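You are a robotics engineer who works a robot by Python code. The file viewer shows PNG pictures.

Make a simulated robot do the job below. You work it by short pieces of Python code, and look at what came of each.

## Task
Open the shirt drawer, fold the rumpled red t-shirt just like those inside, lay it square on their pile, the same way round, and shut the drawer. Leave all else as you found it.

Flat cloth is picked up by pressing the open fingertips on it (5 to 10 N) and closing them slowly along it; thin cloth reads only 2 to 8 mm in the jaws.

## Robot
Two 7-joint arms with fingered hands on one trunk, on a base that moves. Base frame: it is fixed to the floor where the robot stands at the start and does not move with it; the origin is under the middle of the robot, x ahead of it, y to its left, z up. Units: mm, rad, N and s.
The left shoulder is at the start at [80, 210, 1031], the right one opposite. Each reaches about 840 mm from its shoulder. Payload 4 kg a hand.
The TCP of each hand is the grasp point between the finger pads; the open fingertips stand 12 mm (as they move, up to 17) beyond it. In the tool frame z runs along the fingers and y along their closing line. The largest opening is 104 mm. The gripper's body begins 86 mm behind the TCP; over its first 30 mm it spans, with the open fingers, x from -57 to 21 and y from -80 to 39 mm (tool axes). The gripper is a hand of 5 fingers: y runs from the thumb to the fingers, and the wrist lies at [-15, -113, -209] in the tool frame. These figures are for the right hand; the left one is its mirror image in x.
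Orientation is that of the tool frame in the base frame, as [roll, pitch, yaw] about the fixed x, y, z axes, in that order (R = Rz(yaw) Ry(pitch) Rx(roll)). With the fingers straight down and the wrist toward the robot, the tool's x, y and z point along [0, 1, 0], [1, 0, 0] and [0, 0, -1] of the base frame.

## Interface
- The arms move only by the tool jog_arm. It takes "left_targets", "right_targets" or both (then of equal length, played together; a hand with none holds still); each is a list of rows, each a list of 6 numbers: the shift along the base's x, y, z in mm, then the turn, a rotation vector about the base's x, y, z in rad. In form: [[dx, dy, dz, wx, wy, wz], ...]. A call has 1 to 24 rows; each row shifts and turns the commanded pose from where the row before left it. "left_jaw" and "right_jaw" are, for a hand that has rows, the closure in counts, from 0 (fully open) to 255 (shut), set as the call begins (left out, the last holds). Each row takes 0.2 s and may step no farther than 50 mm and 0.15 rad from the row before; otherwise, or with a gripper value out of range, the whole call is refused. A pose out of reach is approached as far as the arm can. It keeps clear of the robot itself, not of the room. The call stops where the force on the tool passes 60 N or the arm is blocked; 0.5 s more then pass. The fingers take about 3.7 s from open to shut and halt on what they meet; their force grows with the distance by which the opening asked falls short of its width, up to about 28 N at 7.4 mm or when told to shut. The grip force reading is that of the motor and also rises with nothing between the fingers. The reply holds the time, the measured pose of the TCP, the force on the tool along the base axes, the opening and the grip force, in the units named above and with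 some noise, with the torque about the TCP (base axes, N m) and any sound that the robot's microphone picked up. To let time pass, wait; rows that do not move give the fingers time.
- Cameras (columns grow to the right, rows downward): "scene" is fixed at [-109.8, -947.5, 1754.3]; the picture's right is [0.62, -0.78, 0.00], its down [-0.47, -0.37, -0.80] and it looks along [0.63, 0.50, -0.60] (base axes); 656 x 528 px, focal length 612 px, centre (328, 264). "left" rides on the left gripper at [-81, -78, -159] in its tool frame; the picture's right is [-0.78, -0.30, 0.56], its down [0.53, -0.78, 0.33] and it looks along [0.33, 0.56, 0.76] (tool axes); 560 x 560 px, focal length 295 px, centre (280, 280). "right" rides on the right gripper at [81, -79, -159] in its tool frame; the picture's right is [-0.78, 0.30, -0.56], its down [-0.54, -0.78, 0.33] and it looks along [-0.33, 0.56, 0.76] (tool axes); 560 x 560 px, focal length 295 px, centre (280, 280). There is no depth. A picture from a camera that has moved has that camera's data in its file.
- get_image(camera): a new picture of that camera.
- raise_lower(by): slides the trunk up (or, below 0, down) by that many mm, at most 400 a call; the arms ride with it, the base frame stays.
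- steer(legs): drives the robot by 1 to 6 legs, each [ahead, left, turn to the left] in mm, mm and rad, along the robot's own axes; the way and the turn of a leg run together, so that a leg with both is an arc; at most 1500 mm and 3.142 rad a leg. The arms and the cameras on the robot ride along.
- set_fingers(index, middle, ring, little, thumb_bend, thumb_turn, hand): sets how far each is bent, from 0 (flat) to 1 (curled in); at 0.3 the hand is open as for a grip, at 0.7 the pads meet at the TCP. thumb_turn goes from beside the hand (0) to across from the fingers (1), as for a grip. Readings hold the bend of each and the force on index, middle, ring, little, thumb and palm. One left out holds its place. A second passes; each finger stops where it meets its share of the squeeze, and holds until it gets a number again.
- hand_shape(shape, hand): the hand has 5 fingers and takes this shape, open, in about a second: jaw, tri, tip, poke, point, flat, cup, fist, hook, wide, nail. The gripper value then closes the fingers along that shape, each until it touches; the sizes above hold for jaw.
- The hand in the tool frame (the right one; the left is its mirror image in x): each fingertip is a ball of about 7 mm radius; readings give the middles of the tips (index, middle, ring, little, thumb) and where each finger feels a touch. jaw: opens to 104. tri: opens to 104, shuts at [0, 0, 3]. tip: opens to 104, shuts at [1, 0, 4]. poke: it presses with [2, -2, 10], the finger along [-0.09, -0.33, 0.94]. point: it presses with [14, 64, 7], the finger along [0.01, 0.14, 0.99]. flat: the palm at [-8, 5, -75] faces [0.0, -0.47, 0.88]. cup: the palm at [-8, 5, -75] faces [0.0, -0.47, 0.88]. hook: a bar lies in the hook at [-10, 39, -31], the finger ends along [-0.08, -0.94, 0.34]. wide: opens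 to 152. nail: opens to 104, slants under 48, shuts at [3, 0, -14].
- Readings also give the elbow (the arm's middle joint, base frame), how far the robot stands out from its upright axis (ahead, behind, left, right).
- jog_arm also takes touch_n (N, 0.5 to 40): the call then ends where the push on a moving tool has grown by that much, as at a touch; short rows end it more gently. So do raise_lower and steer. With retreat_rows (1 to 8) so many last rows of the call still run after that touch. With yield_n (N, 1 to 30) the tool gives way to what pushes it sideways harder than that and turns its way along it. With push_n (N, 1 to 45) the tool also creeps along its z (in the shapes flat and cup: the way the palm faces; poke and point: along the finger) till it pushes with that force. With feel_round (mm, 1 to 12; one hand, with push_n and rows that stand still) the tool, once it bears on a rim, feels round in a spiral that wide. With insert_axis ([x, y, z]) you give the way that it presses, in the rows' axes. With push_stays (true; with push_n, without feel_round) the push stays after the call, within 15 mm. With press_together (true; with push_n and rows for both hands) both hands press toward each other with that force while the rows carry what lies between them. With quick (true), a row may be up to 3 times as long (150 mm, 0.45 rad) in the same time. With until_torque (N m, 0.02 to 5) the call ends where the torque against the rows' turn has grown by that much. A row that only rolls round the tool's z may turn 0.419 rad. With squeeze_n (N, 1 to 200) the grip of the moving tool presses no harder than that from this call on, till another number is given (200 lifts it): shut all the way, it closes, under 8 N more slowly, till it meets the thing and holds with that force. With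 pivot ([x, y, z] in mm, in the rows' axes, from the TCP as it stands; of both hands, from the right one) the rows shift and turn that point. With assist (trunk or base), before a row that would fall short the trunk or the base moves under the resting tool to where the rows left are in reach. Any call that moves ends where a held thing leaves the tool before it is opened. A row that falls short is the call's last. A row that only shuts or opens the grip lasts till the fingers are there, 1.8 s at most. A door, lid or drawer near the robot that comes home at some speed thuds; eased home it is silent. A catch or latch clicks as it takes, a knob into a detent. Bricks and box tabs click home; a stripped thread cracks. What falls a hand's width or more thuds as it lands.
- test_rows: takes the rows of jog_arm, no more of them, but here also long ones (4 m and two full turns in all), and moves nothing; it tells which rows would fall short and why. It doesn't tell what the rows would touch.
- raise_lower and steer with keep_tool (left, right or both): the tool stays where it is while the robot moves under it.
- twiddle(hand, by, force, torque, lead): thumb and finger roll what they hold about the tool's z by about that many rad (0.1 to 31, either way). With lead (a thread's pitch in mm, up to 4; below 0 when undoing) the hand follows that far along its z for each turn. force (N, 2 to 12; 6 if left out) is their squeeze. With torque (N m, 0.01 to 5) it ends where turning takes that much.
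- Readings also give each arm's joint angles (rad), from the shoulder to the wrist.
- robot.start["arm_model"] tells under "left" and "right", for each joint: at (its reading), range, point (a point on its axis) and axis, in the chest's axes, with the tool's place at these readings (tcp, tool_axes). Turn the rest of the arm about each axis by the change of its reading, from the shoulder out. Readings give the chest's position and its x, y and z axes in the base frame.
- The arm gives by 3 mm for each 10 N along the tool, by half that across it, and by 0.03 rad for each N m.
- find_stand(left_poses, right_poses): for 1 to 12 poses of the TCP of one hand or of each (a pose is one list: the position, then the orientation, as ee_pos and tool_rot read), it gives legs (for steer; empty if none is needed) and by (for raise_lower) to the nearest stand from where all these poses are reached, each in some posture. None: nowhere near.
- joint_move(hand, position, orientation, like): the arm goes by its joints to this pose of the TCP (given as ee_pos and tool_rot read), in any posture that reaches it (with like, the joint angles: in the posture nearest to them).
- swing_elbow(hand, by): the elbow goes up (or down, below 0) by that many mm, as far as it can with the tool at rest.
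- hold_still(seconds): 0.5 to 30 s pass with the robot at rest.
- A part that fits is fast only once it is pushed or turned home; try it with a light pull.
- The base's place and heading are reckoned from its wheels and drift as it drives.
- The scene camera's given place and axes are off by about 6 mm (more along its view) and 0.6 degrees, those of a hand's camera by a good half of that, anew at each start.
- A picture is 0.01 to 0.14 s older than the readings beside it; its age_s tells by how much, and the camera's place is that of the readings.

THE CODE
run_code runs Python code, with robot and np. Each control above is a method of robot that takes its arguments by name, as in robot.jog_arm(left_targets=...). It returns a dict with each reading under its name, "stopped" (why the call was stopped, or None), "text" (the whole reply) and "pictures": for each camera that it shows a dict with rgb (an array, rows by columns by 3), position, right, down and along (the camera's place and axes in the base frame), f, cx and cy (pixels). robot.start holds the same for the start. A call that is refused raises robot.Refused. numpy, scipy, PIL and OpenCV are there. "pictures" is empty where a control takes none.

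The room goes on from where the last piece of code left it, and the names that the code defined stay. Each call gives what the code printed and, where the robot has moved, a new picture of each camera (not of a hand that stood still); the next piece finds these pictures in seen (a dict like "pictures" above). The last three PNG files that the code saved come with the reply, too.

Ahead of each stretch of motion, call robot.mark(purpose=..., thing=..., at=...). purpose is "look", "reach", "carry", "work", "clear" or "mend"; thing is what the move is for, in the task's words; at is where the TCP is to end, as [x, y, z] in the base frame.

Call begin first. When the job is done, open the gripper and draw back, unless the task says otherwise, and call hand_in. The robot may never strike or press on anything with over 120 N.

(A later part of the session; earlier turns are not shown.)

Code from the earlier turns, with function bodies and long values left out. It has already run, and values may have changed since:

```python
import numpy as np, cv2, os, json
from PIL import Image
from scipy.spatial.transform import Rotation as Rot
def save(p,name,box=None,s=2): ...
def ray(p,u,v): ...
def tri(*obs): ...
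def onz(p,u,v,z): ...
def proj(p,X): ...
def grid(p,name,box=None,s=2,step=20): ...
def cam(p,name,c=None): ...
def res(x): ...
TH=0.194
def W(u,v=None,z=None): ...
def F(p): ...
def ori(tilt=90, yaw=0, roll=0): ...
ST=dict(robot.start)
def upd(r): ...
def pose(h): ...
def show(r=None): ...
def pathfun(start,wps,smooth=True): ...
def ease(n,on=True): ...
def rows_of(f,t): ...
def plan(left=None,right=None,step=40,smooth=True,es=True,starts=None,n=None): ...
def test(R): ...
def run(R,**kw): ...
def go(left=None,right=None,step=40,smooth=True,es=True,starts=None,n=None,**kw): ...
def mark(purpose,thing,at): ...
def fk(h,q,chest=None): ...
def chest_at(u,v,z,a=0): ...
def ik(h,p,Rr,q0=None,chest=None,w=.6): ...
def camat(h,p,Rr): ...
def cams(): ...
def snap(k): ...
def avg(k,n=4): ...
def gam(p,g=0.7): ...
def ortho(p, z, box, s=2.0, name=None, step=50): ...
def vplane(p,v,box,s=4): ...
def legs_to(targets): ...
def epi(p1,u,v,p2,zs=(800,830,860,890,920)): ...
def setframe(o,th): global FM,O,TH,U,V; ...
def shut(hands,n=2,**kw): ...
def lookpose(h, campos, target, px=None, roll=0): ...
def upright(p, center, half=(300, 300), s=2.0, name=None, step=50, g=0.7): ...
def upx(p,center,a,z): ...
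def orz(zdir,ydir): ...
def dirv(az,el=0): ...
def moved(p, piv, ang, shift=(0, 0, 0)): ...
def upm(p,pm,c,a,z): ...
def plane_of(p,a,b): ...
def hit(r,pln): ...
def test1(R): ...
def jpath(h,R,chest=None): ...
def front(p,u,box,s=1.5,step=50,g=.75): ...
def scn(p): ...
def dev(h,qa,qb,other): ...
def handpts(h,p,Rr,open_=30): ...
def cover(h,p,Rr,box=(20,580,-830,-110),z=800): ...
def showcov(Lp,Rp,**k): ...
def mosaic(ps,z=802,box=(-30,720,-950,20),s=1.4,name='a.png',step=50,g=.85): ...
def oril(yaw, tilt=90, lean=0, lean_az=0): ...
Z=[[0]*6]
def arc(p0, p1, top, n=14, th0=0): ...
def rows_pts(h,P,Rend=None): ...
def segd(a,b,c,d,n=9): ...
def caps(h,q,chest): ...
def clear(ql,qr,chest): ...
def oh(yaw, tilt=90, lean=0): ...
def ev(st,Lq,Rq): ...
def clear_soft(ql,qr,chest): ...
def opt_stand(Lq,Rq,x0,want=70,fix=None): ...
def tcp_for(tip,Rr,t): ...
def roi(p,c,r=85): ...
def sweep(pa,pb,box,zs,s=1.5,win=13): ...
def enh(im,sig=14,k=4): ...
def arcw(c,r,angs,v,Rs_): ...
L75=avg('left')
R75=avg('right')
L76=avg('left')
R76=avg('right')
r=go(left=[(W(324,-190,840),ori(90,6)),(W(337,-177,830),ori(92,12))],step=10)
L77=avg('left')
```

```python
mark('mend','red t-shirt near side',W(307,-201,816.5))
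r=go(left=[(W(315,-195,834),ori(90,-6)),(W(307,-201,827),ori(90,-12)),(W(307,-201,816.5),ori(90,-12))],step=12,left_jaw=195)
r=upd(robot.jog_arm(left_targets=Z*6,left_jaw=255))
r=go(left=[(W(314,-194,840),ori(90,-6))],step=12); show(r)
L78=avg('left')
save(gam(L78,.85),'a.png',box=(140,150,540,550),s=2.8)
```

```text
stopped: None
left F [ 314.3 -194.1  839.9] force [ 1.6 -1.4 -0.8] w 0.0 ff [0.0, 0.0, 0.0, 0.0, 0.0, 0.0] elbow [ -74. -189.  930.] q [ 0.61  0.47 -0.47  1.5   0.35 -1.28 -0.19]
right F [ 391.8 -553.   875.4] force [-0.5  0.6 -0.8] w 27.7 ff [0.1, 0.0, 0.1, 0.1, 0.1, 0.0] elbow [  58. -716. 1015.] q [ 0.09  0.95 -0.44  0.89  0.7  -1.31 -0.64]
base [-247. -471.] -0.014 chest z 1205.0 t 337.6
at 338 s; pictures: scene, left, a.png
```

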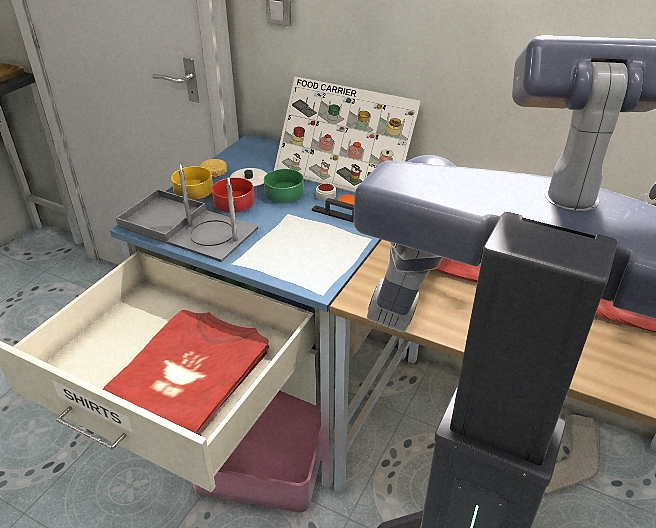

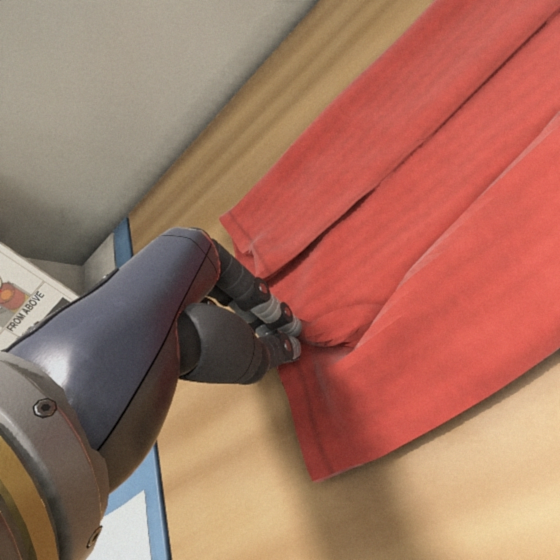

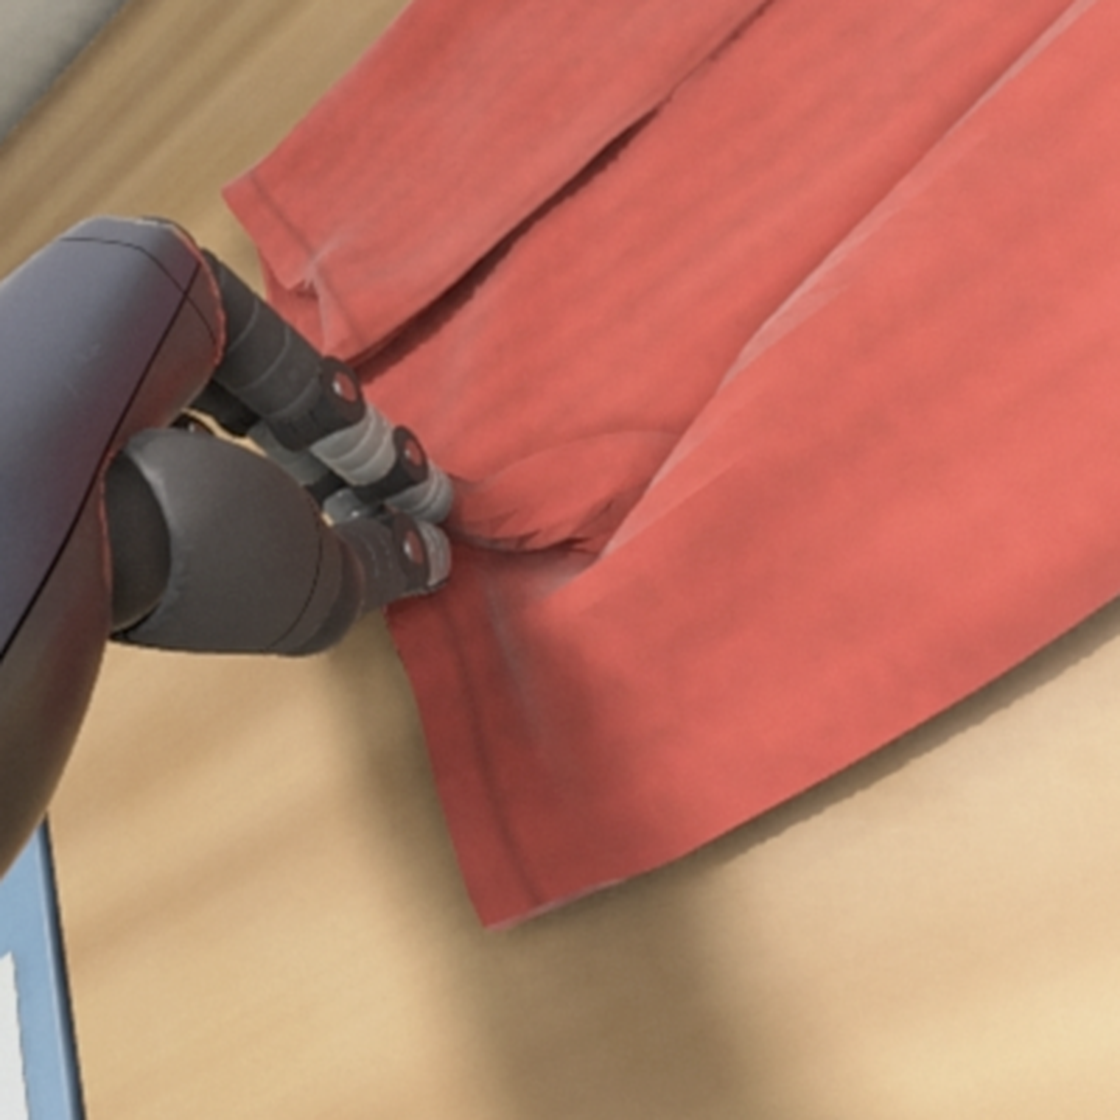

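```python
mark('mend','red t-shirt near side',W(322,-170,824))
r=go(left=[(W(320,-180,835),ori(90,2)),(W(323,-170,824),ori(92,10))],step=10)
L79=avg('left')
mark('clear','red t-shirt',W(300,-160,900))
r=upd(robot.jog_arm(left_targets=Z*4,left_jaw=180))
r=go(left=[(W(320,-165,860),ori(92,8)),(W(300,-160,905),ori(92,8))],step=25); show(r)
L80=avg('left')
Image.fromarray(np.hstack([gam(L79,.85)['rgb'],gam(L80,.85)['rgb']])).resize((1680,840),Image.LANCZOS).save('a.png')
R80=avg('right'); mosaic([L80,R80],806,box=(150,600,-900,-80),s=1.8,name='b.png');
```

```text
stopped: None
left F [ 300.5 -160.3  905.1] force [-0.5 -2.1 -2.1] w 32.8 ff [0.1, 0.0, 0.0, 0.0, 0.0, 0.0] elbow [ -53. -174.  943.] q [ 0.61  0.57 -0.44  1.63  0.24 -1.52  0.05]
right F [ 391.7 -552.9  875.2] force [ 0.2  0.3 -1.2] w 27.7 ff [0.0, 0.0, 0.0, 0.0, 0.1, 0.0] elbow [  57. -716. 1015.] q [ 0.09  0.95 -0.44  0.89  0.7  -1.3  -0.64]
base [-247. -471.] -0.014 chest z 1205.3 t 343.1
at 343 s; pictures: scene, left, a.png, b.png
```

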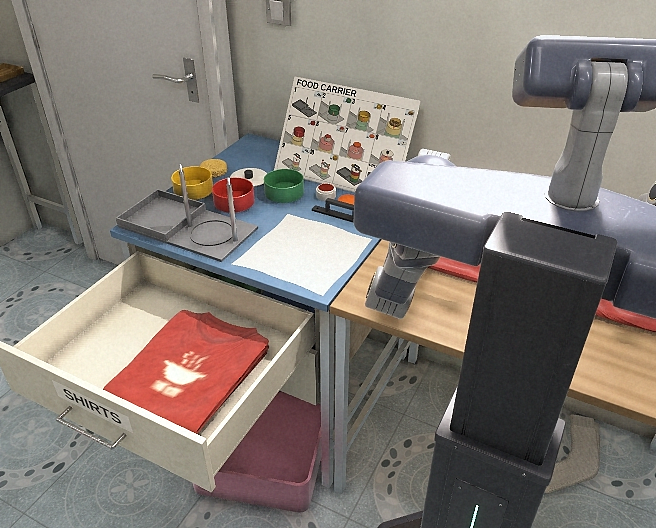

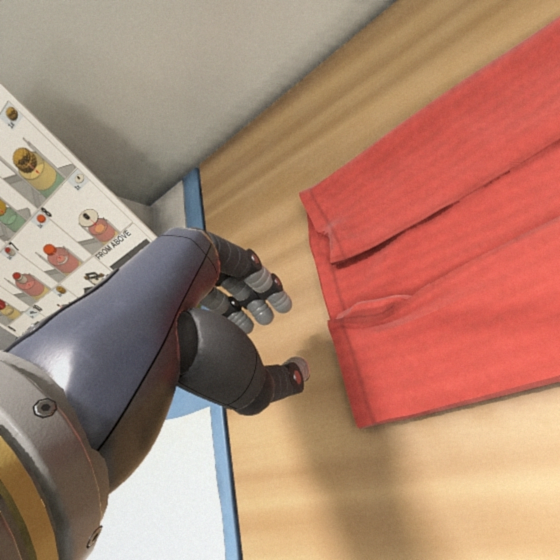

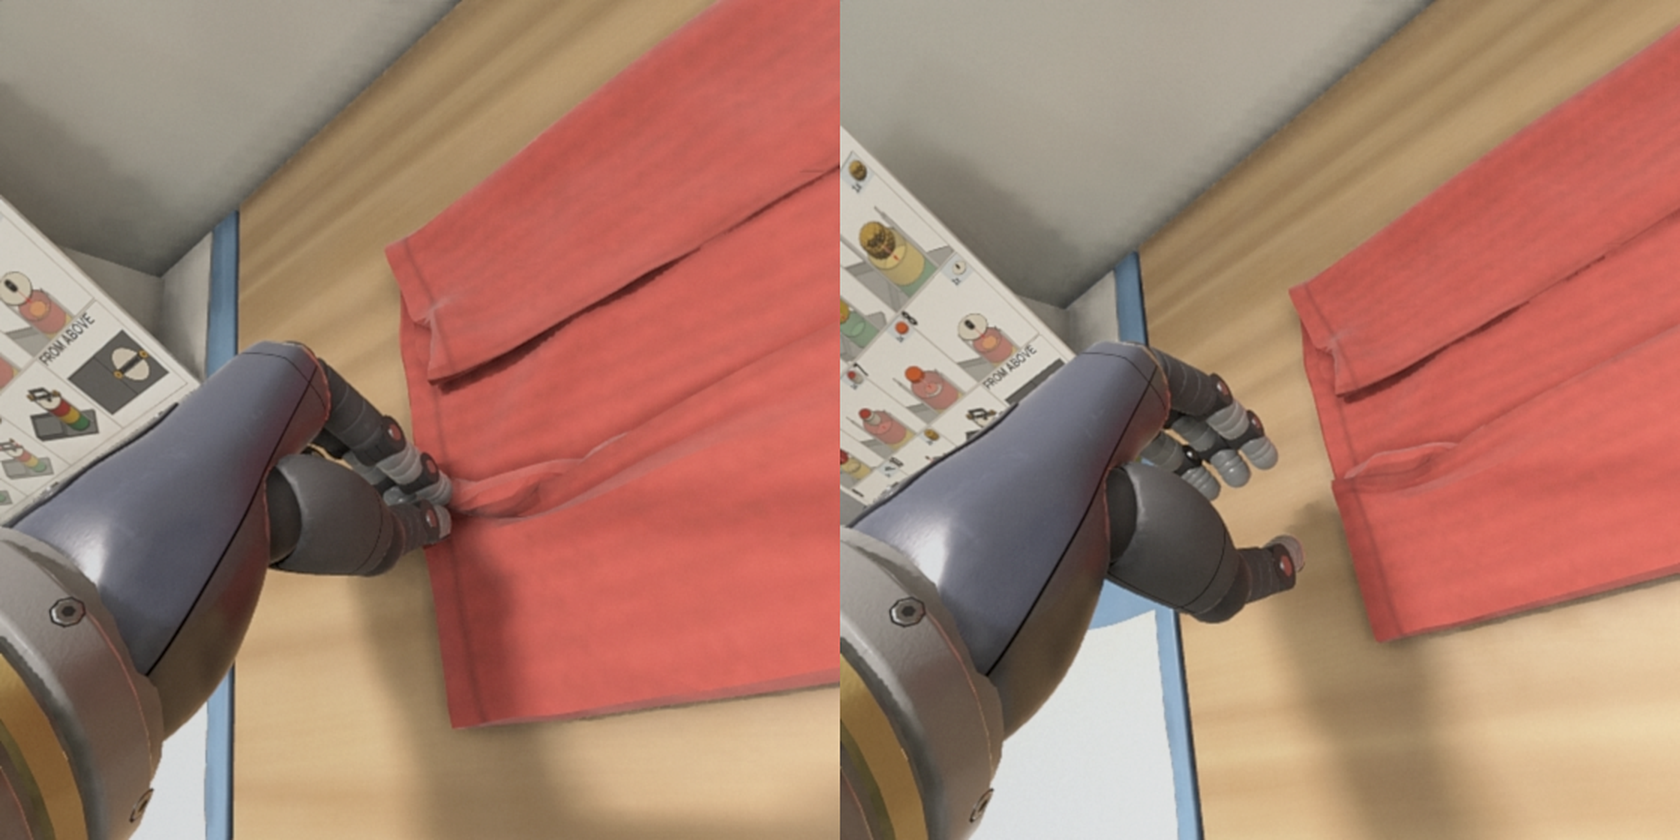

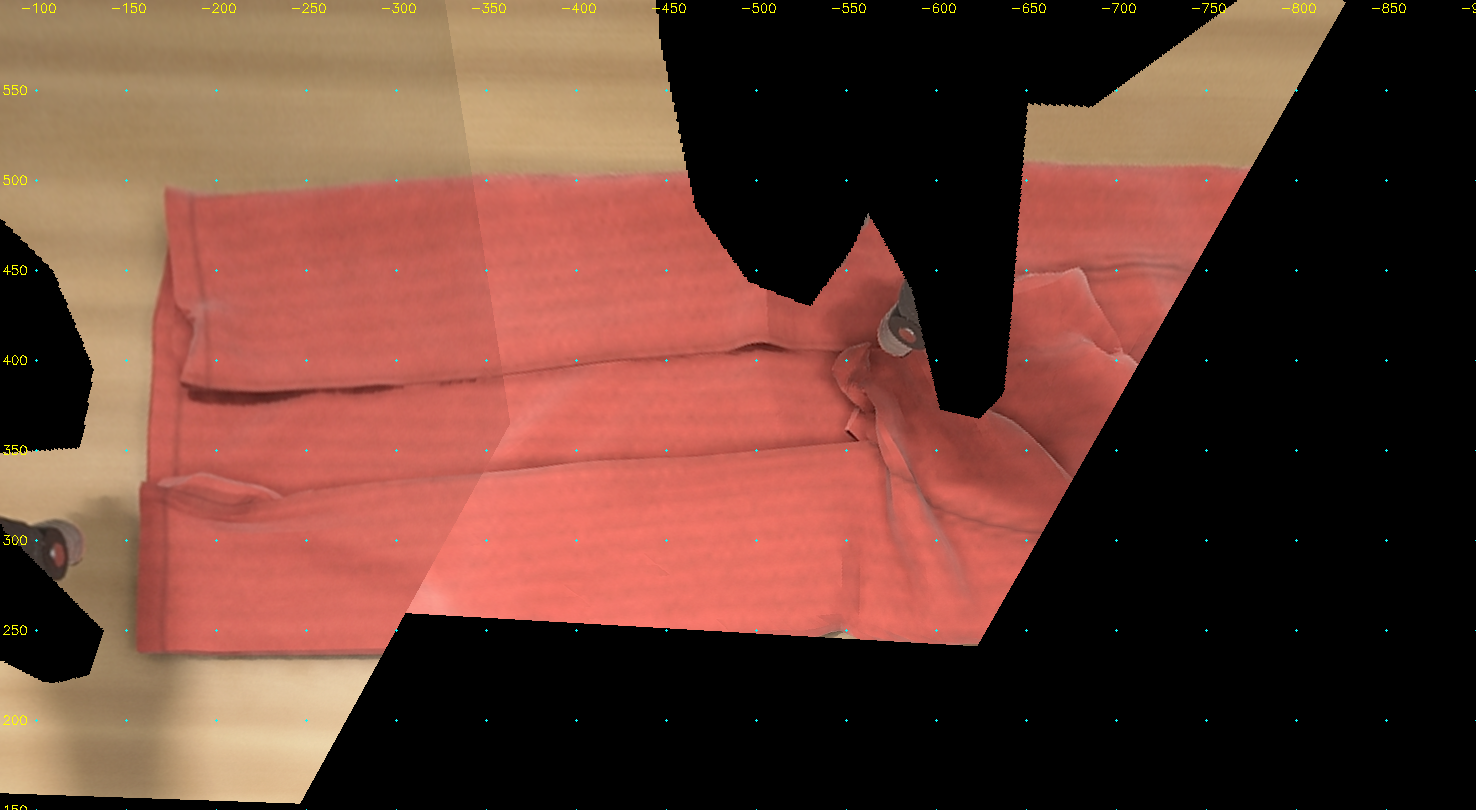

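```python
print('B')
for st in [(-280,-420,1160,45),(-280,-400,1160,40),(-260,-420,1205,45),(-280,-450,1160,45)]:
    for yl,yr,ln in [(55,105,8),(50,100,0)]:
        ev(st,((277,-165,815),oh(yl,93,0)),((460,-180,815),oh(yr,93,ln)))
print('top')
for st in [(-280,-420,1160,45),(-280,-420,1300,45)]:
    ev(st,((277,-270,1000),oh(55,90,0)),((460,-285,1000),oh(105,90,8)))
print('C')
for st in [(-280,-1020,1160,45),(-280,-980,1160,45),(-280,-1020,1205,45)]:
    ev(st,((275,-785,828),oh(55,90,0)),((465,-805,828),oh(105,90,8)))
    ev(st,((255,-775,818),oh(45,82,0)),((487,-800,818),oh(95,82,10)))
```

```text
B
(-280, -420, 1160, 45) L [-0.78  1.28 -0.6   0.17  0.02 -1.16  1.21] 0.0 R [ 0.38  1.33 -0.29  0.05  0.86 -1.2  -1.61] 9.1 clr (16, 'cam', 'cam') elb [ -91. -203. 1058.] [ 190. -406. 1071.]
(-280, -420, 1160, 45) L [-0.73  1.22 -0.59  0.29  0.02 -1.17  1.12] 0.0 R [ 0.4   1.33 -0.27  0.05  0.87 -1.24 -1.49] 24.2 clr (23, 'cam', 'cam') elb [ -98. -191. 1043.] [ 191. -410. 1070.]
(-280, -400, 1160, 40) L [-0.67  1.16 -0.59  0.42 -0.02 -1.31  1.25] 0.0 R [ 0.3   1.33 -0.29  0.05  0.86 -1.19 -1.62] 14.7 clr (11, 'cam', 'cam') elb [ -86. -170. 1027.] [ 182. -406. 1071.]
(-280, -400, 1160, 40) L [-0.64  1.13 -0.58  0.5  -0.02 -1.29  1.16] 0.0 R [ 0.32  1.33 -0.27  0.05  0.87 -1.24 -1.5 ] 29.9 clr (17, 'cam', 'cam') elb [ -92. -162. 1017.] [ 184. -410. 1071.]
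(-260, -420, 1205, 45) L [-0.74  1.14 -0.6   0.31 -0.02 -1.16  1.26] 0.0 R [ 0.37  1.25 -0.29  0.05  0.86 -1.14 -1.64] 3.8 clr (22, 'cam', 'cam') elb [ -89. -192. 1065.] [ 201. -405. 1094.]
(-260, -420, 1205, 45) L [-0.7   1.1  -0.6   0.4  -0.01 -1.15  1.16] 0.0 R [ 0.39  1.25 -0.26  0.05  0.88 -1.18 -1.53] 18.9 clr (29, 'cam', 'cam') elb [ -96. -183. 1054.] [ 203. -410. 1094.]
(-280, -450, 1160, 45) L [-0.72  1.27 -0.59  0.18  0.03 -1.14  1.16] 0.0 R [ 0.34  1.33 -0.29  0.05  0.85 -1.16 -1.57] 19.0 clr (7, 'cam', 'cam') elb [ -93. -217. 1056.] [ 185. -424. 1072.]
(-280, -450, 1160, 45) L [-0.68  1.22 -0.58  0.29  0.03 -1.14  1.07] 0.0 R [ 0.35  1.33 -0.27  0.05  0.87 -1.2  -1.46] 33.7 clr (14, 'cam', 'cam') elb [ -99. -207. 1043.] [ 187. -428. 1071.]
top
(-280, -420, 1160, 45) L [-0.95  1.56 -0.61  0.23  0.01 -1.53  1.22] 0.0 R [ 0.64  1.4  -0.28  0.55  0.91 -1.73 -1.42] 0.0 clr (-1, 'cam', 'fore') elb [ -76. -256. 1140.] [ 214. -477. 1090.]
(-280, -420, 1300, 45) L [-0.98  1.37 -0.64  0.13 -0.   -1.29  1.36] 0.0 R [ 0.64  1.17 -0.3   0.51  0.89 -1.52 -1.58] 0.0 clr (1, 'cam', 'fore') elb [ -86. -262. 1224.] [ 191. -481. 1167.]
C
(-280, -1020, 1160, 45) L [-0.79  1.23 -0.62  0.31 -0.03 -1.25  1.27] 0.0 R [ 0.44  1.34 -0.26  0.05  0.89 -1.26 -1.67] 3.7 clr (36, 'cam', 'cam') elb [ -96. -805. 1045.] [  197. -1021.  1074.]
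(-280, -1020, 1160, 45) L [-0.63  0.97 -0.67  0.77 -0.17 -1.27  1.18] 0.0 R [ 0.49  1.29 -0.17  0.05  0.97 -1.13 -1.7 ] 2.8 clr (66, 'cam', 'fore') elb [-139. -768.  979.] [  195. -1034.  1059.]
(-280, -980, 1160, 45) L [-0.88  1.27 -0.63  0.23 -0.02 -1.25  1.33] 0.0 R [ 0.53  1.25 -0.28  0.24  0.89 -1.36 -1.66] 0.0 clr (26, 'cam', 'fore') elb [ -92. -790. 1055.] [  196. -1010.  1049.]
(-280, -980, 1160, 45) L [-0.72  0.99 -0.68  0.73 -0.18 -1.3   1.25] 0.0 R [ 0.57  1.21 -0.19  0.22  0.97 -1.23 -1.67] 0.0 clr (48, 'cam', 'fore') elb [-131. -747.  984.] [  192. -1019.  1035.]
(-280, -1020, 1205, 45) L [-0.85  1.25 -0.65  0.09 -0.01 -1.08  1.32] 0.0 R [ 0.44  1.27 -0.25  0.05  0.89 -1.18 -1.72] 12.1 clr (28, 'cam', 'cam') elb [ -94. -822. 1095.] [  190. -1023.  1098.]
(-280, -1020, 1205, 45) L [-0.66  0.95 -0.68  0.65 -0.2  -1.15  1.25] 0.0 R [ 0.48  1.22 -0.15  0.05  0.98 -1.06 -1.76] 13.2 clr (73, 'cam', 'fore') elb [-142. -774. 1017.] [  187. -1035.  1083.]
at 343 s; pictures: none, as the robot has not moved
```

```python
print('B')
for st in [(-190,-380,1170,25),(-180,-360,1170,25),(-180,-380,1205,22)]:
    for yl,yr,ln in [(-70,80,10),(-60,85,12)]:
        ev(st,((280,-165,815),oh(yl,87,0)),((458,-180,815),oh(yr,93,ln)))
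print('top')
for st in [(-180,-370,1205,24)]:
    ev(st,((280,-235,985),oh(-65,90,5)),((458,-250,985),oh(82,85,12)))
print('C')
for st in [(-265,-850,1205,24),(-265,-850,1170,24),(-265,-880,1170,28)]:
    ev(st,((275,-715,985),oh(-65,90,5)),((465,-735,985),oh(82,80,12)))
    ev(st,((275,-785,828),oh(-65,95,0)),((465,-805,828),oh(82,80,12)))
    ev(st,((255,-775,818),oh(38,82,0)),((487,-800,818),oh(85,82,15)))
```

```text
B
(-190, -380, 1170, 25) L [ 0.05  0.77 -0.47  1.06  0.99 -1.54 -1.24] 0.0 R [ 0.11  0.92 -0.46  0.81  0.69 -1.12 -0.84] 0.0 clr (29, 'hand', 'cam') elb [-39. -57. 942.] [ 189. -472.  975.]
(-190, -380, 1170, 25) L [ 0.1   0.7  -0.52  1.18  0.95 -1.46 -1.05] 0.0 R [ 0.11  0.93 -0.47  0.81  0.72 -1.12 -0.94] 0.0 clr (35, 'hand', 'cam') elb [-57. -56. 931.] [ 190. -472.  977.]
(-180, -360, 1170, 25) L [ 0.05  0.73 -0.51  1.14  0.99 -1.53 -1.18] 0.0 R [ 0.16  0.86 -0.47  0.94  0.68 -1.17 -0.84] 0.0 clr (29, 'hand', 'cam') elb [-37. -41. 935.] [ 189. -467.  961.]
(-180, -360, 1170, 25) L [ 0.1   0.67 -0.56  1.25  0.94 -1.44 -1.  ] 0.0 R [ 0.16  0.86 -0.48  0.93  0.7  -1.17 -0.93] 0.0 clr (35, 'hand', 'cam') elb [-55. -40. 925.] [ 191. -468.  962.]
(-180, -380, 1205, 22) L [ 0.15  0.67 -0.5   1.11  0.98 -1.5  -1.28] 0.0 R [ 0.02  0.91 -0.47  0.71  0.71 -1.01 -0.88] 0.0 clr (29, 'hand', 'cam') elb [-43. -61. 959.] [ 186. -474. 1008.]
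(-180, -380, 1205, 22) L [ 0.2   0.6  -0.55  1.22  0.93 -1.42 -1.1 ] 0.0 R [ 0.02  0.92 -0.48  0.71  0.74 -1.02 -0.99] 0.0 clr (35, 'hand', 'cam') elb [-61. -62. 949.] [ 187. -474. 1009.]
top
(-180, -370, 1205, 24) L [-0.01  0.88 -0.55  1.45  0.97 -1.64 -0.71] 0.0 R [ 0.31  0.92 -0.38  1.26  0.82 -1.46 -0.87] 0.0 clr (40, 'hand', 'cam') elb [   6.  -50. 1003.] [ 203. -514. 1008.]
C
(-265, -850, 1205, 24) L [-0.17  1.06 -0.43  1.03  0.93 -1.54 -0.89] 0.0 R [ 0.28  1.14 -0.27  0.74  0.94 -1.31 -1.19] 0.0 clr (58, 'hand', 'cam') elb [ -35. -556. 1044.] [ 155. -980. 1063.]
(-265, -850, 1205, 24) L [-0.4   0.98 -0.43  0.66  0.8  -1.25 -0.96] 0.0 R [ 0.37  0.95 -0.22  0.55  1.01 -1.15 -1.59] 0.0 clr (48, 'hand', 'cam') elb [ -41. -614. 1022.] [  124. -1004.  1015.]
(-265, -850, 1205, 24) L [-0.57  0.77 -0.73  0.99 -0.29 -1.48  1.42] 0.0 R [ 0.32  1.08 -0.19  0.29  1.02 -1.08 -1.76] 0.0 clr (32, 'cam', 'fore') elb [ -81. -642.  980.] [ 146. -990. 1047.]
(-265, -850, 1170, 24) L [-0.18  1.13 -0.41  1.03  0.94 -1.6  -0.85] 0.0 R [ 0.28  1.2  -0.27  0.75  0.94 -1.36 -1.14] 0.0 clr (58, 'hand', 'cam') elb [ -25. -556. 1027.] [ 163. -978. 1044.]
(-265, -850, 1170, 24) L [-0.38  1.   -0.45  0.73  0.81 -1.32 -0.9 ] 0.0 R [ 0.39  0.96 -0.24  0.65  0.99 -1.22 -1.49] 0.0 clr (48, 'hand', 'cam') elb [ -36. -609.  995.] [  126. -1008.   982.]
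(-265, -850, 1170, 24) L [-0.56  0.8  -0.72  1.06 -0.28 -1.56  1.37] 0.0 R [ 0.35  1.06 -0.22  0.44  0.99 -1.15 -1.64] 0.0 clr (21, 'cam', 'fore') elb [ -74. -641.  951.] [ 144. -996. 1008.]
(-265, -880, 1170, 28) L [-0.22  1.18 -0.38  0.92  0.94 -1.6  -0.95] 0.0 R [ 0.32  1.18 -0.27  0.79  0.91 -1.35 -1.09] 0.0 clr (58, 'hand', 'cam') elb [ -36. -580. 1039.] [ 170. -989. 1038.]
(-265, -880, 1170, 28) L [-0.43  1.05 -0.4   0.63  0.81 -1.33 -1.  ] 0.0 R [ 0.43  0.92 -0.24  0.72  0.97 -1.21 -1.44] 0.0 clr (48, 'hand', 'cam') elb [ -44. -635. 1006.] [  130. -1021.   974.]
(-265, -880, 1170, 28) L [-0.55  0.8  -0.72  1.06 -0.26 -1.51  1.31] 0.0 R [ 0.39  1.02 -0.24  0.52  0.98 -1.14 -1.57] 0.0 clr (26, 'cam', 'fore') elb [ -89. -658.  951.] [  147. -1010.   997.]
at 343 s; pictures: none, as the robot has not moved
```

```python
for hd,ub,vb,vc in [(20,-215,-380,-650),(12,-200,-370,-640),(16,-215,-385,-670)]:
    B=(ub,vb,1205,hd); C=(ub,vc,1205,hd); D=vb-vc
    print(hd,D)
    ev(B,((278,-165,815),oh(-65,87,0)),((460,-180,815),oh(78,93,10)))
    ev(B,((278,-340,1030),oh(-65,88,5)),((461,-355,1030),oh(78,82,12)))
    ev(C,((278,-340-D,1030),oh(-65,88,5)),((461,-355-D,1030),oh(78,82,12)))
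    ev(C,((275,-785,830),oh(-65,95,0)),((465,-805,830),oh(78,80,12)))
```

```text
20 270
(-215, -380, 1205, 20) L [ 0.13  0.71 -0.47  1.03  0.95 -1.43 -1.23] 0.0 R [-0.08  1.09 -0.4   0.36  0.78 -0.9  -1.02] 0.0 clr (28, 'hand', 'cam') elb [-56. -64. 966.] [ 168. -451. 1051.]
(-215, -380, 1205, 20) L [-0.19  1.02 -0.52  1.35  0.92 -1.58 -0.54] 0.0 R [ 0.4   1.03 -0.29  1.16  0.93 -1.54 -0.99] 0.0 clr (41, 'hand', 'cam') elb [  29. -106. 1034.] [ 177. -568. 1034.]
(-215, -650, 1205, 20) L [-0.19  1.02 -0.52  1.35  0.92 -1.58 -0.54] 0.0 R [ 0.4   1.03 -0.29  1.16  0.93 -1.54 -0.99] 0.0 clr (41, 'hand', 'cam') elb [  29. -376. 1034.] [ 177. -838. 1034.]
(-215, -650, 1205, 20) L [-0.71  0.99 -0.51  0.65  0.7  -1.09 -0.54] 0.0 R [ 0.7   0.79 -0.19  0.81  1.01 -1.45 -1.7 ] 0.0 clr (39, 'hand', 'cam') elb [  16. -503. 1027.] [ 117. -893.  981.]
12 270
(-200, -370, 1205, 12) L [ 0.37  0.56 -0.52  1.27  0.92 -1.49 -1.17] 0.0 R [-0.27  1.2  -0.36  0.14  0.82 -0.83 -1.12] 0.0 clr (28, 'hand', 'cam') elb [-51. -61. 942.] [ 165. -439. 1079.]
(-200, -370, 1205, 12) L [-0.02  0.94 -0.55  1.56  0.9  -1.64 -0.43] 0.0 R [ 0.25  1.06 -0.33  1.1   0.95 -1.5  -0.99] 0.0 clr (41, 'hand', 'cam') elb [  59.  -95. 1015.] [ 173. -576. 1043.]
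(-200, -640, 1205, 12) L [-0.02  0.94 -0.55  1.56  0.9  -1.64 -0.43] 0.0 R [ 0.25  1.06 -0.33  1.1   0.95 -1.5  -0.99] 0.0 clr (41, 'hand', 'cam') elb [  59. -365. 1015.] [ 173. -846. 1043.]
(-200, -640, 1205, 12) L [-0.53  0.88 -0.61  0.9   0.66 -1.15 -0.38] 0.0 R [ 0.54  0.83 -0.22  0.76  1.03 -1.42 -1.7 ] 0.0 clr (39, 'hand', 'cam') elb [  45. -476. 1001.] [ 115. -902.  988.]
16 285
(-215, -385, 1205, 16) L [ 0.24  0.66 -0.48  1.11  0.94 -1.46 -1.22] 0.0 R [-0.23  1.24 -0.33  0.05  0.82 -0.8  -1.15] 1.4 clr (28, 'hand', 'cam') elb [-55. -69. 958.] [ 164. -437. 1090.]
(-215, -385, 1205, 16) L [-0.09  0.99 -0.52  1.43  0.92 -1.61 -0.52] 0.0 R [ 0.3   1.07 -0.31  1.08  0.93 -1.49 -0.99] 0.0 clr (41, 'hand', 'cam') elb [  37. -107. 1026.] [ 172. -577. 1045.]
(-215, -670, 1205, 16) L [-0.09  0.99 -0.52  1.43  0.92 -1.61 -0.52] 0.0 R [ 0.3   1.07 -0.31  1.08  0.93 -1.49 -0.99] 0.0 clr (41, 'hand', 'cam') elb [  37. -392. 1026.] [ 172. -862. 1045.]
(-215, -670, 1205, 16) L [-0.55  0.91 -0.57  0.83  0.7  -1.14 -0.5 ] 0.0 R [ 0.57  0.82 -0.22  0.78  1.02 -1.39 -1.67] 0.0 clr (39, 'hand', 'cam') elb [  23. -498. 1008.] [ 113. -914.  986.]
at 343 s; pictures: none, as the robot has not moved
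```

```python
def base_now():
    x,y,a=ST['robot x, y, heading']; return np.array([x,y,0.]),a
def to_now(p,Rr,st):
    # pose that rides to (p,Rr) when the base goes to stand st=(u,v,deg)
    b1=W(st[0],st[1],0); a1=TH+np.radians(st[2]); b0,a0=base_now(); Q=Rot.from_euler('z',a0-a1)
    return b0+Q.apply(p-b1),Q*Rr
B=(-190,-375,20)
pr,Rr=to_now(W(462,-190,890),oh(78,93,10),B); print(F(pr))
R=plan(left=[(W(278,-152,885),oh(-65,87))],right=[(pr,Rr)],step=35); print(test1(R),jpath('left',R)[-1].round(2),jpath('right',R)[-1].round(2))
mark('reach','red t-shirt hem',W(462,-190,890))
r=run(R,left_jaw=180,right_jaw=180)
R81=avg('right'); L81=avg('left')
lg=legs_to([(B[0],B[1],np.radians(B[2]))]); print(lg)
r=upd(robot.steer(legs=lg,keep_tool='left')); show(r); print(r['text'][:200])
L82=avg('left'); R82=avg('right')
Image.fromarray(np.hstack([gam(L82,.85)['rgb'],gam(R82,.85)['rgb']])).resize((1680,840),Image.LANCZOS).save('a.png')
a=mosaic([L82],804,box=(150,720,-900,20),s=1.3,name=None); b=mosaic([R82],804,box=(150,720,-900,20),s=1.3,name=None)
Image.fromarray(np.vstack([a,b])).save('b.png')
```

```text
[ 427.91350259 -529.26441422  890.        ]
every row is in reach [ 0.76  0.79 -0.43  1.15  1.02 -1.74 -1.3   0.  ] [ 0.03  1.01 -0.47  0.8   0.7  -1.17 -0.79  0.  ]
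[[72.8, 85.2, 0.3631]]
stopped: None
left F [ 279.5 -154.9  885.4] force [ 3.2  0.8 -4. ] w 32.8 ff [0.1, 0.2, 0.0, 0.1, 0.0, 0.0] elbow [-39. -32. 975.] q [ 0.26  0.76 -0.6   1.27  1.04 -1.58 -1.04]
right F [ 461.9 -192.5  889.4] force [-1.7  1.6 -0.5] w 29.6 ff [0.0, 0.1, 0.0, 0.1, 0.0, 0.0] elbow [ 187. -480. 1029.] q [ 0.03  1.   -0.46  0.82  0.69 -1.17 -0.79]
base [-192. -379.] 0.343 chest z 1204.5 t 349.9
clock: 349.9
left_ee_pos: [1049.2, -369.4, 885.4]
left_tool_rot: [3.091, 0.007, 0.612]
left_contact_force: [3.0, 1.4, -4.0]
left_moment: [-0.42, 0.32, -0.29]
left_gripper_width: 32.8
left_finger_force
at 350 s; pictures: scene, right, left, a.png, b.png
```

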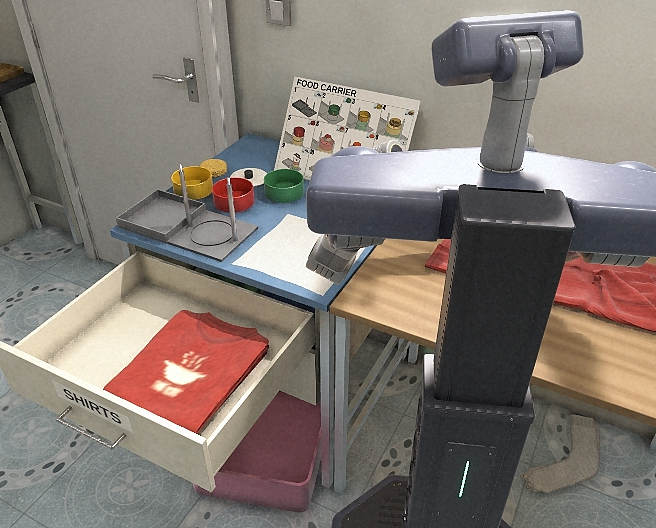

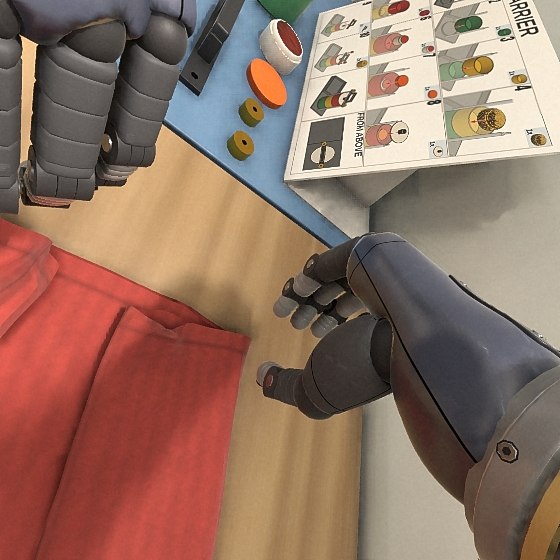

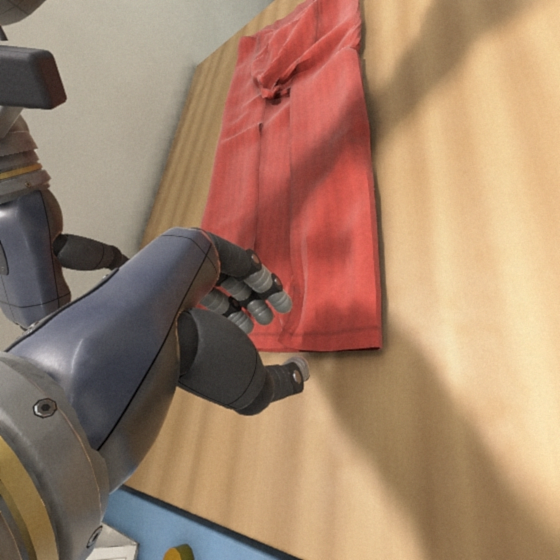

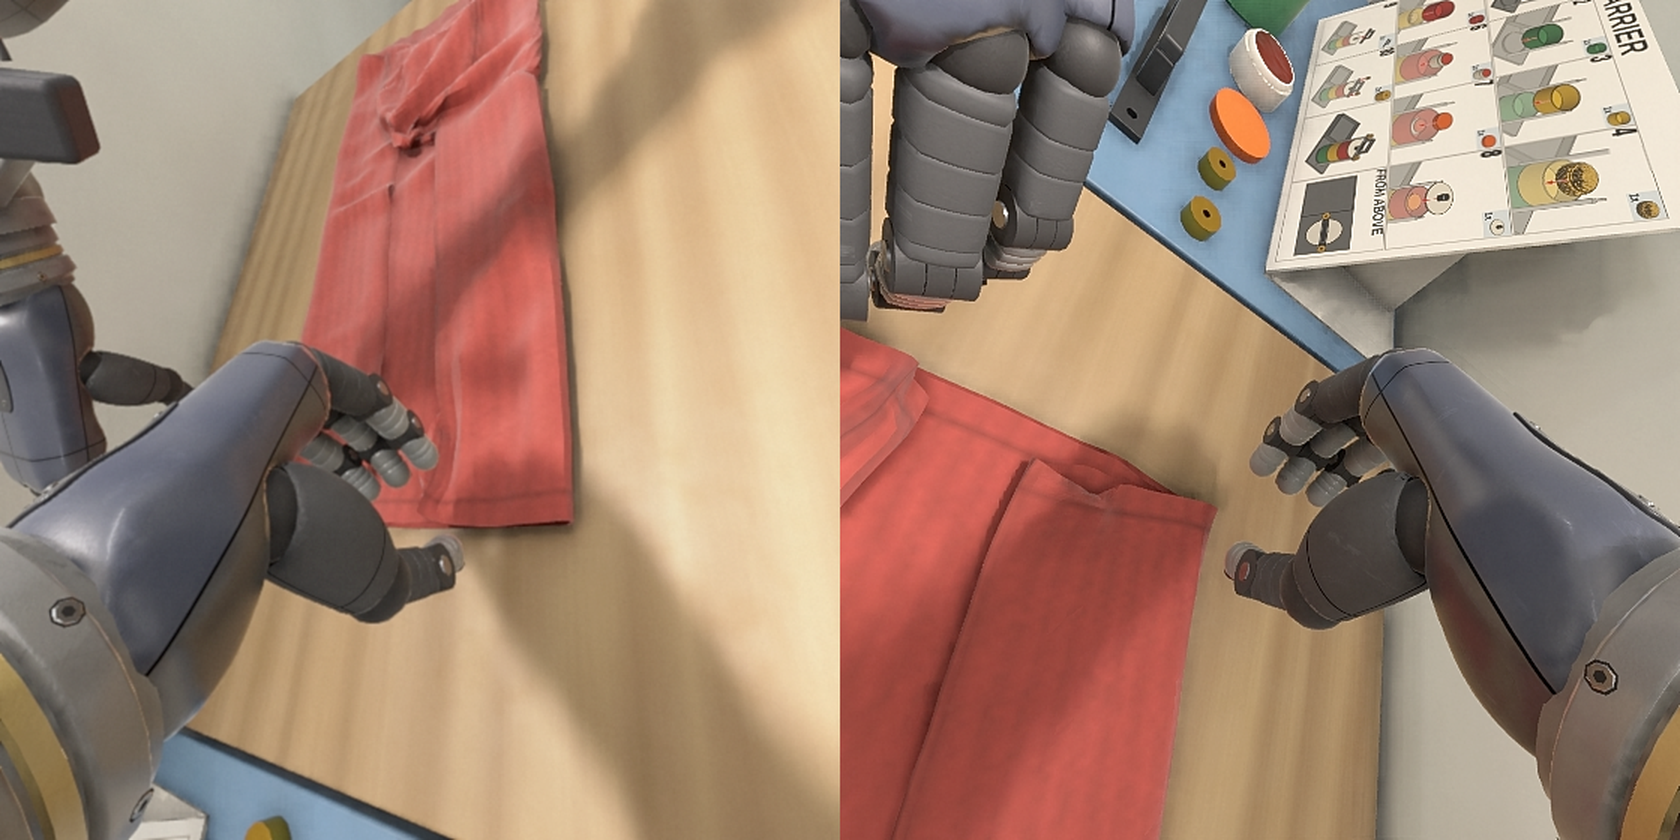

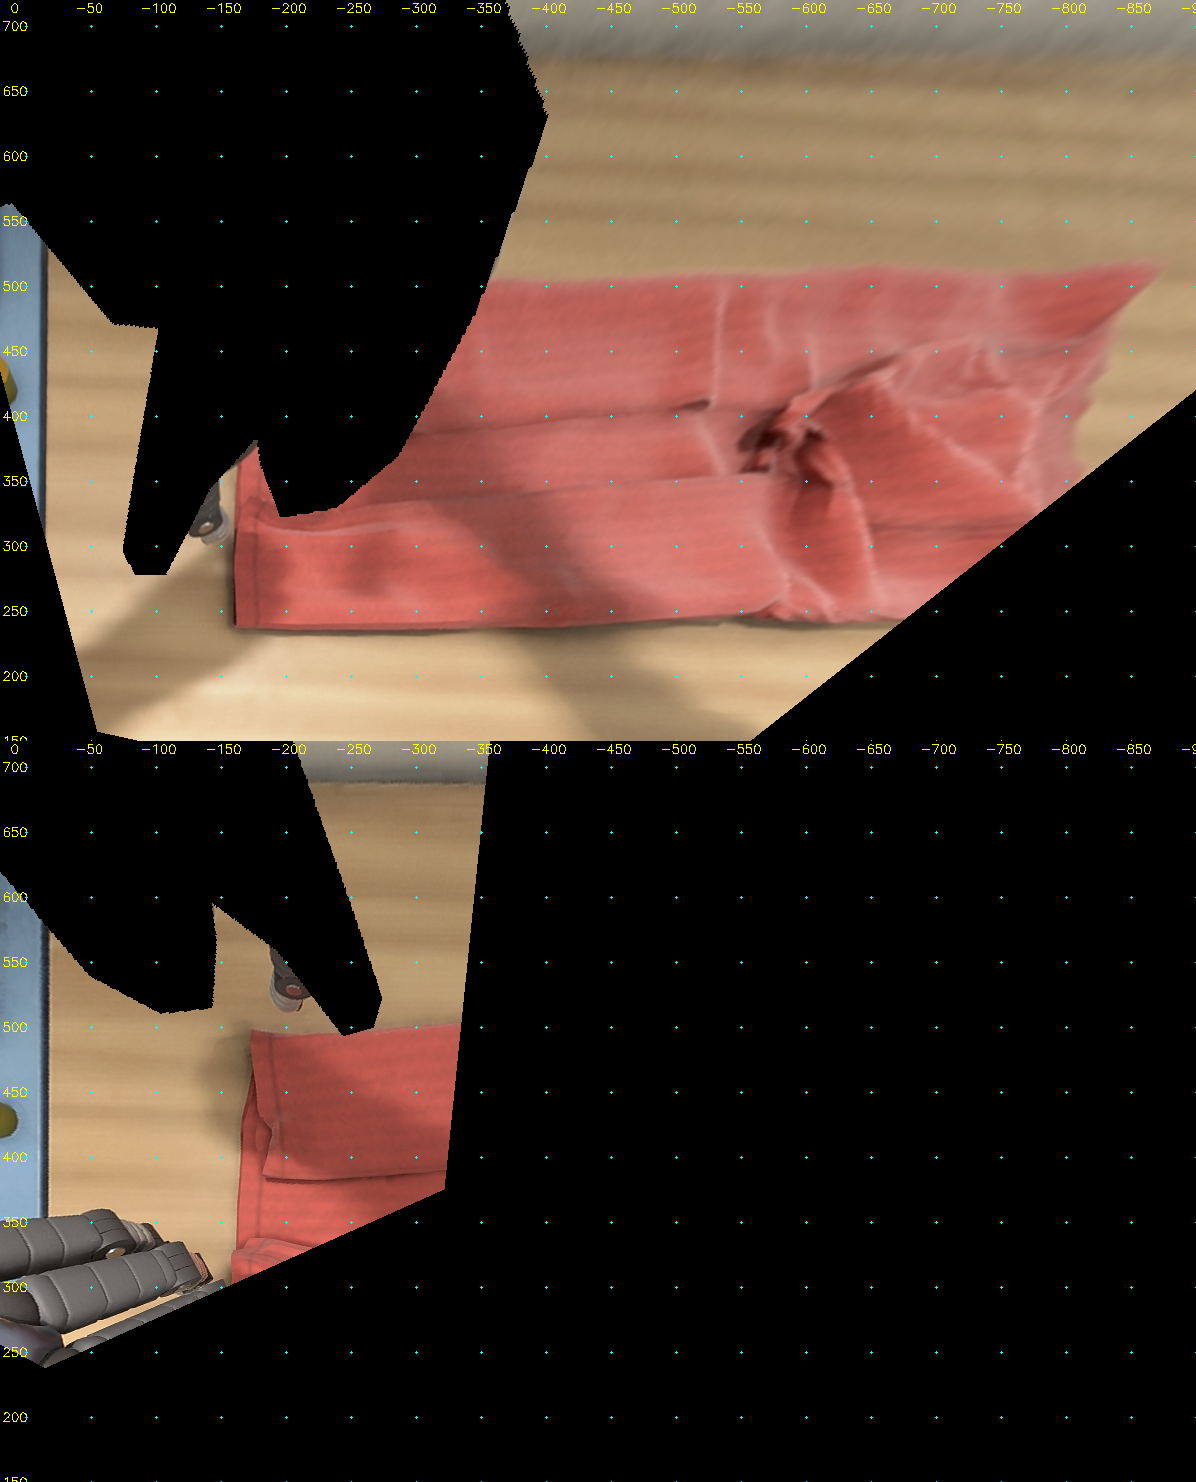

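```python
pl=W(280,-180,822); pr=W(458,-196,823)
R=plan(left=[(pl,oh(-68,89))],right=[(pr,oh(80,91,8))],step=25); print(test1(R),jpath('right',R)[-1].round(2))
mark('reach','red t-shirt hem',pr)
r=run(R,left_jaw=183,right_jaw=183)
rows=[[0,0,-4,0,0,0]]+Z*3
r=upd(robot.jog_arm(left_targets=rows,right_targets=rows,push_n=5)); show(r)
L83=avg('left'); R83=avg('right')
Image.fromarray(np.hstack([gam(L83,.85)['rgb'][200:520,140:460],gam(R83,.85)['rgb'][200:520,100:420]])).resize((1680,840),Image.LANCZOS).save('a.png')
```

```text
every row is in reach [ 0.02  0.96 -0.43  0.65  0.78 -1.04 -0.98  0.  ]
stopped: None
left F [ 280.1 -181.   814.5] force [ 2.6 -0.5  6.7] w 28.1 ff [0.1, 0.0, 0.0, 0.1, 0.0, 0.0] elbow [-47. -51. 961.] q [ 0.2   0.68 -0.64  1.15  0.99 -1.43 -1.16]
right F [ 458.2 -196.   815.5] force [-1.3 -0.4  5.4] w 29.2 ff [0.0, 0.0, 0.1, 0.0, 0.1, 0.0] elbow [ 175. -478. 1015.] q [ 0.01  0.95 -0.42  0.64  0.78 -1.02 -0.99]
base [-192. -379.] 0.343 chest z 1204.6 t 352.2
at 352 s; pictures: scene, right, left, a.png
```

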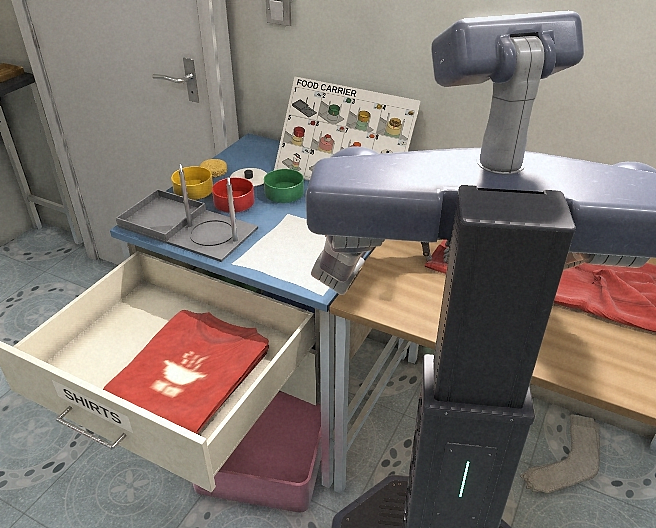

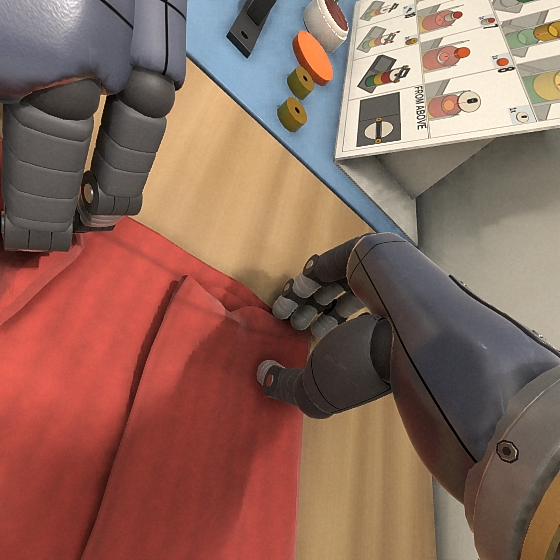

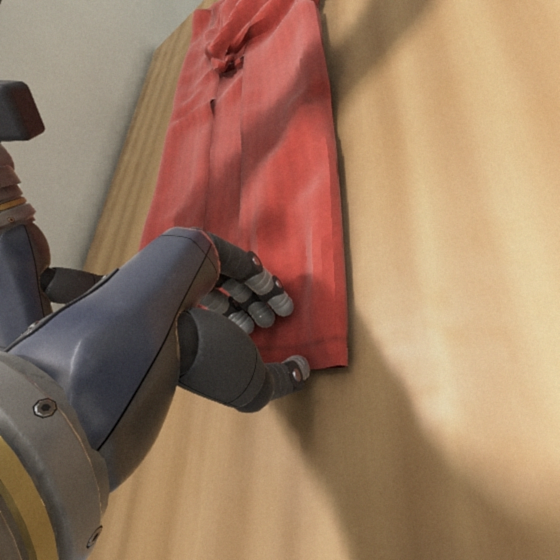

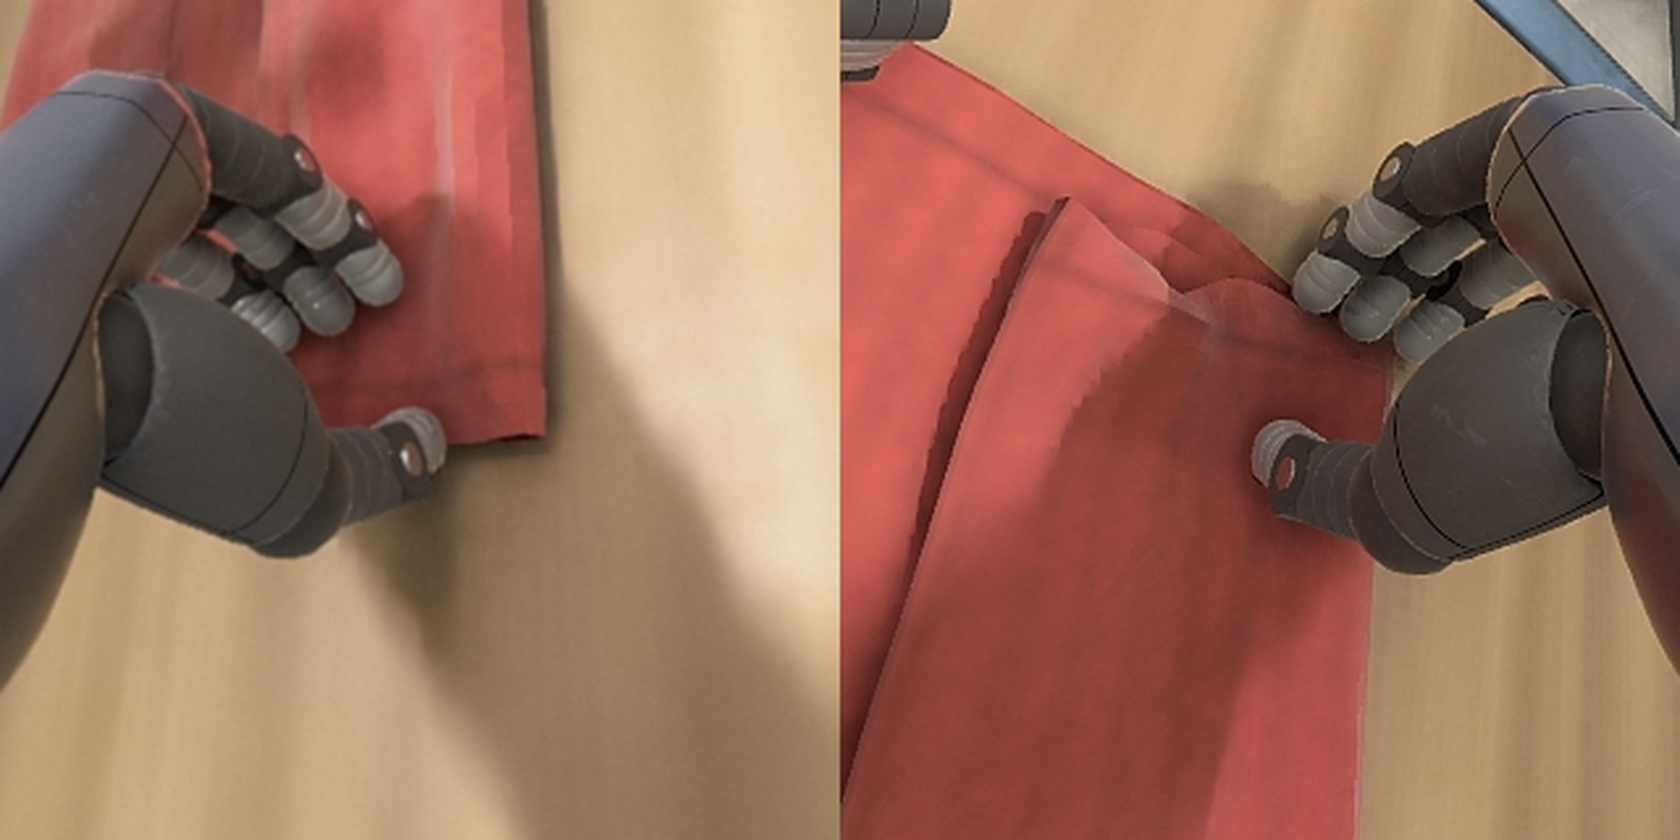

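```python
r=upd(robot.jog_arm(left_targets=Z*8,right_targets=Z*8,left_jaw=255,right_jaw=255,push_n=5))
mark('work','red t-shirt hem',W(458,-215,870))
r=go(left=[(W(280,-183,835),oh(-68,89)),(W(279,-200,870),oh(-68,89,2))],right=[(W(458,-198,836),oh(80,90,8)),(W(459,-215,870),oh(80,88,8))],step=20); show(r)
L84=avg('left'); R84=avg('right')
Image.fromarray(np.hstack([gam(L84,.85)['rgb'],gam(R84,.85)['rgb']])).resize((1680,840),Image.LANCZOS).save('a.png')
save(gam(avg('scene'),.8),'b.png',box=(380,200,656,350),s=5)
```

```text
stopped: None
left F [ 278.4 -199.8  867. ] force [ 2.6  0.5 -3.3] w 2.0 ff [0.0, 0.0, 0.1, 0.0, 0.0, 0.0] elbow [-38. -50. 966.] q [ 0.18  0.71 -0.62  1.3   0.98 -1.51 -1.02]
right F [ 458.8 -215.8  866.4] force [-0.2  0.8 -1.8] w 0.0 ff [0.0, 0.1, 0.1, 0.1, 0.0, 0.0] elbow [ 176. -498. 1009.] q [ 0.09  0.92 -0.4   0.84  0.79 -1.17 -0.96]
base [-192. -379.] 0.343 chest z 1204.4 t 356.7
at 357 s; pictures: scene, right, left, a.png, b.png
```

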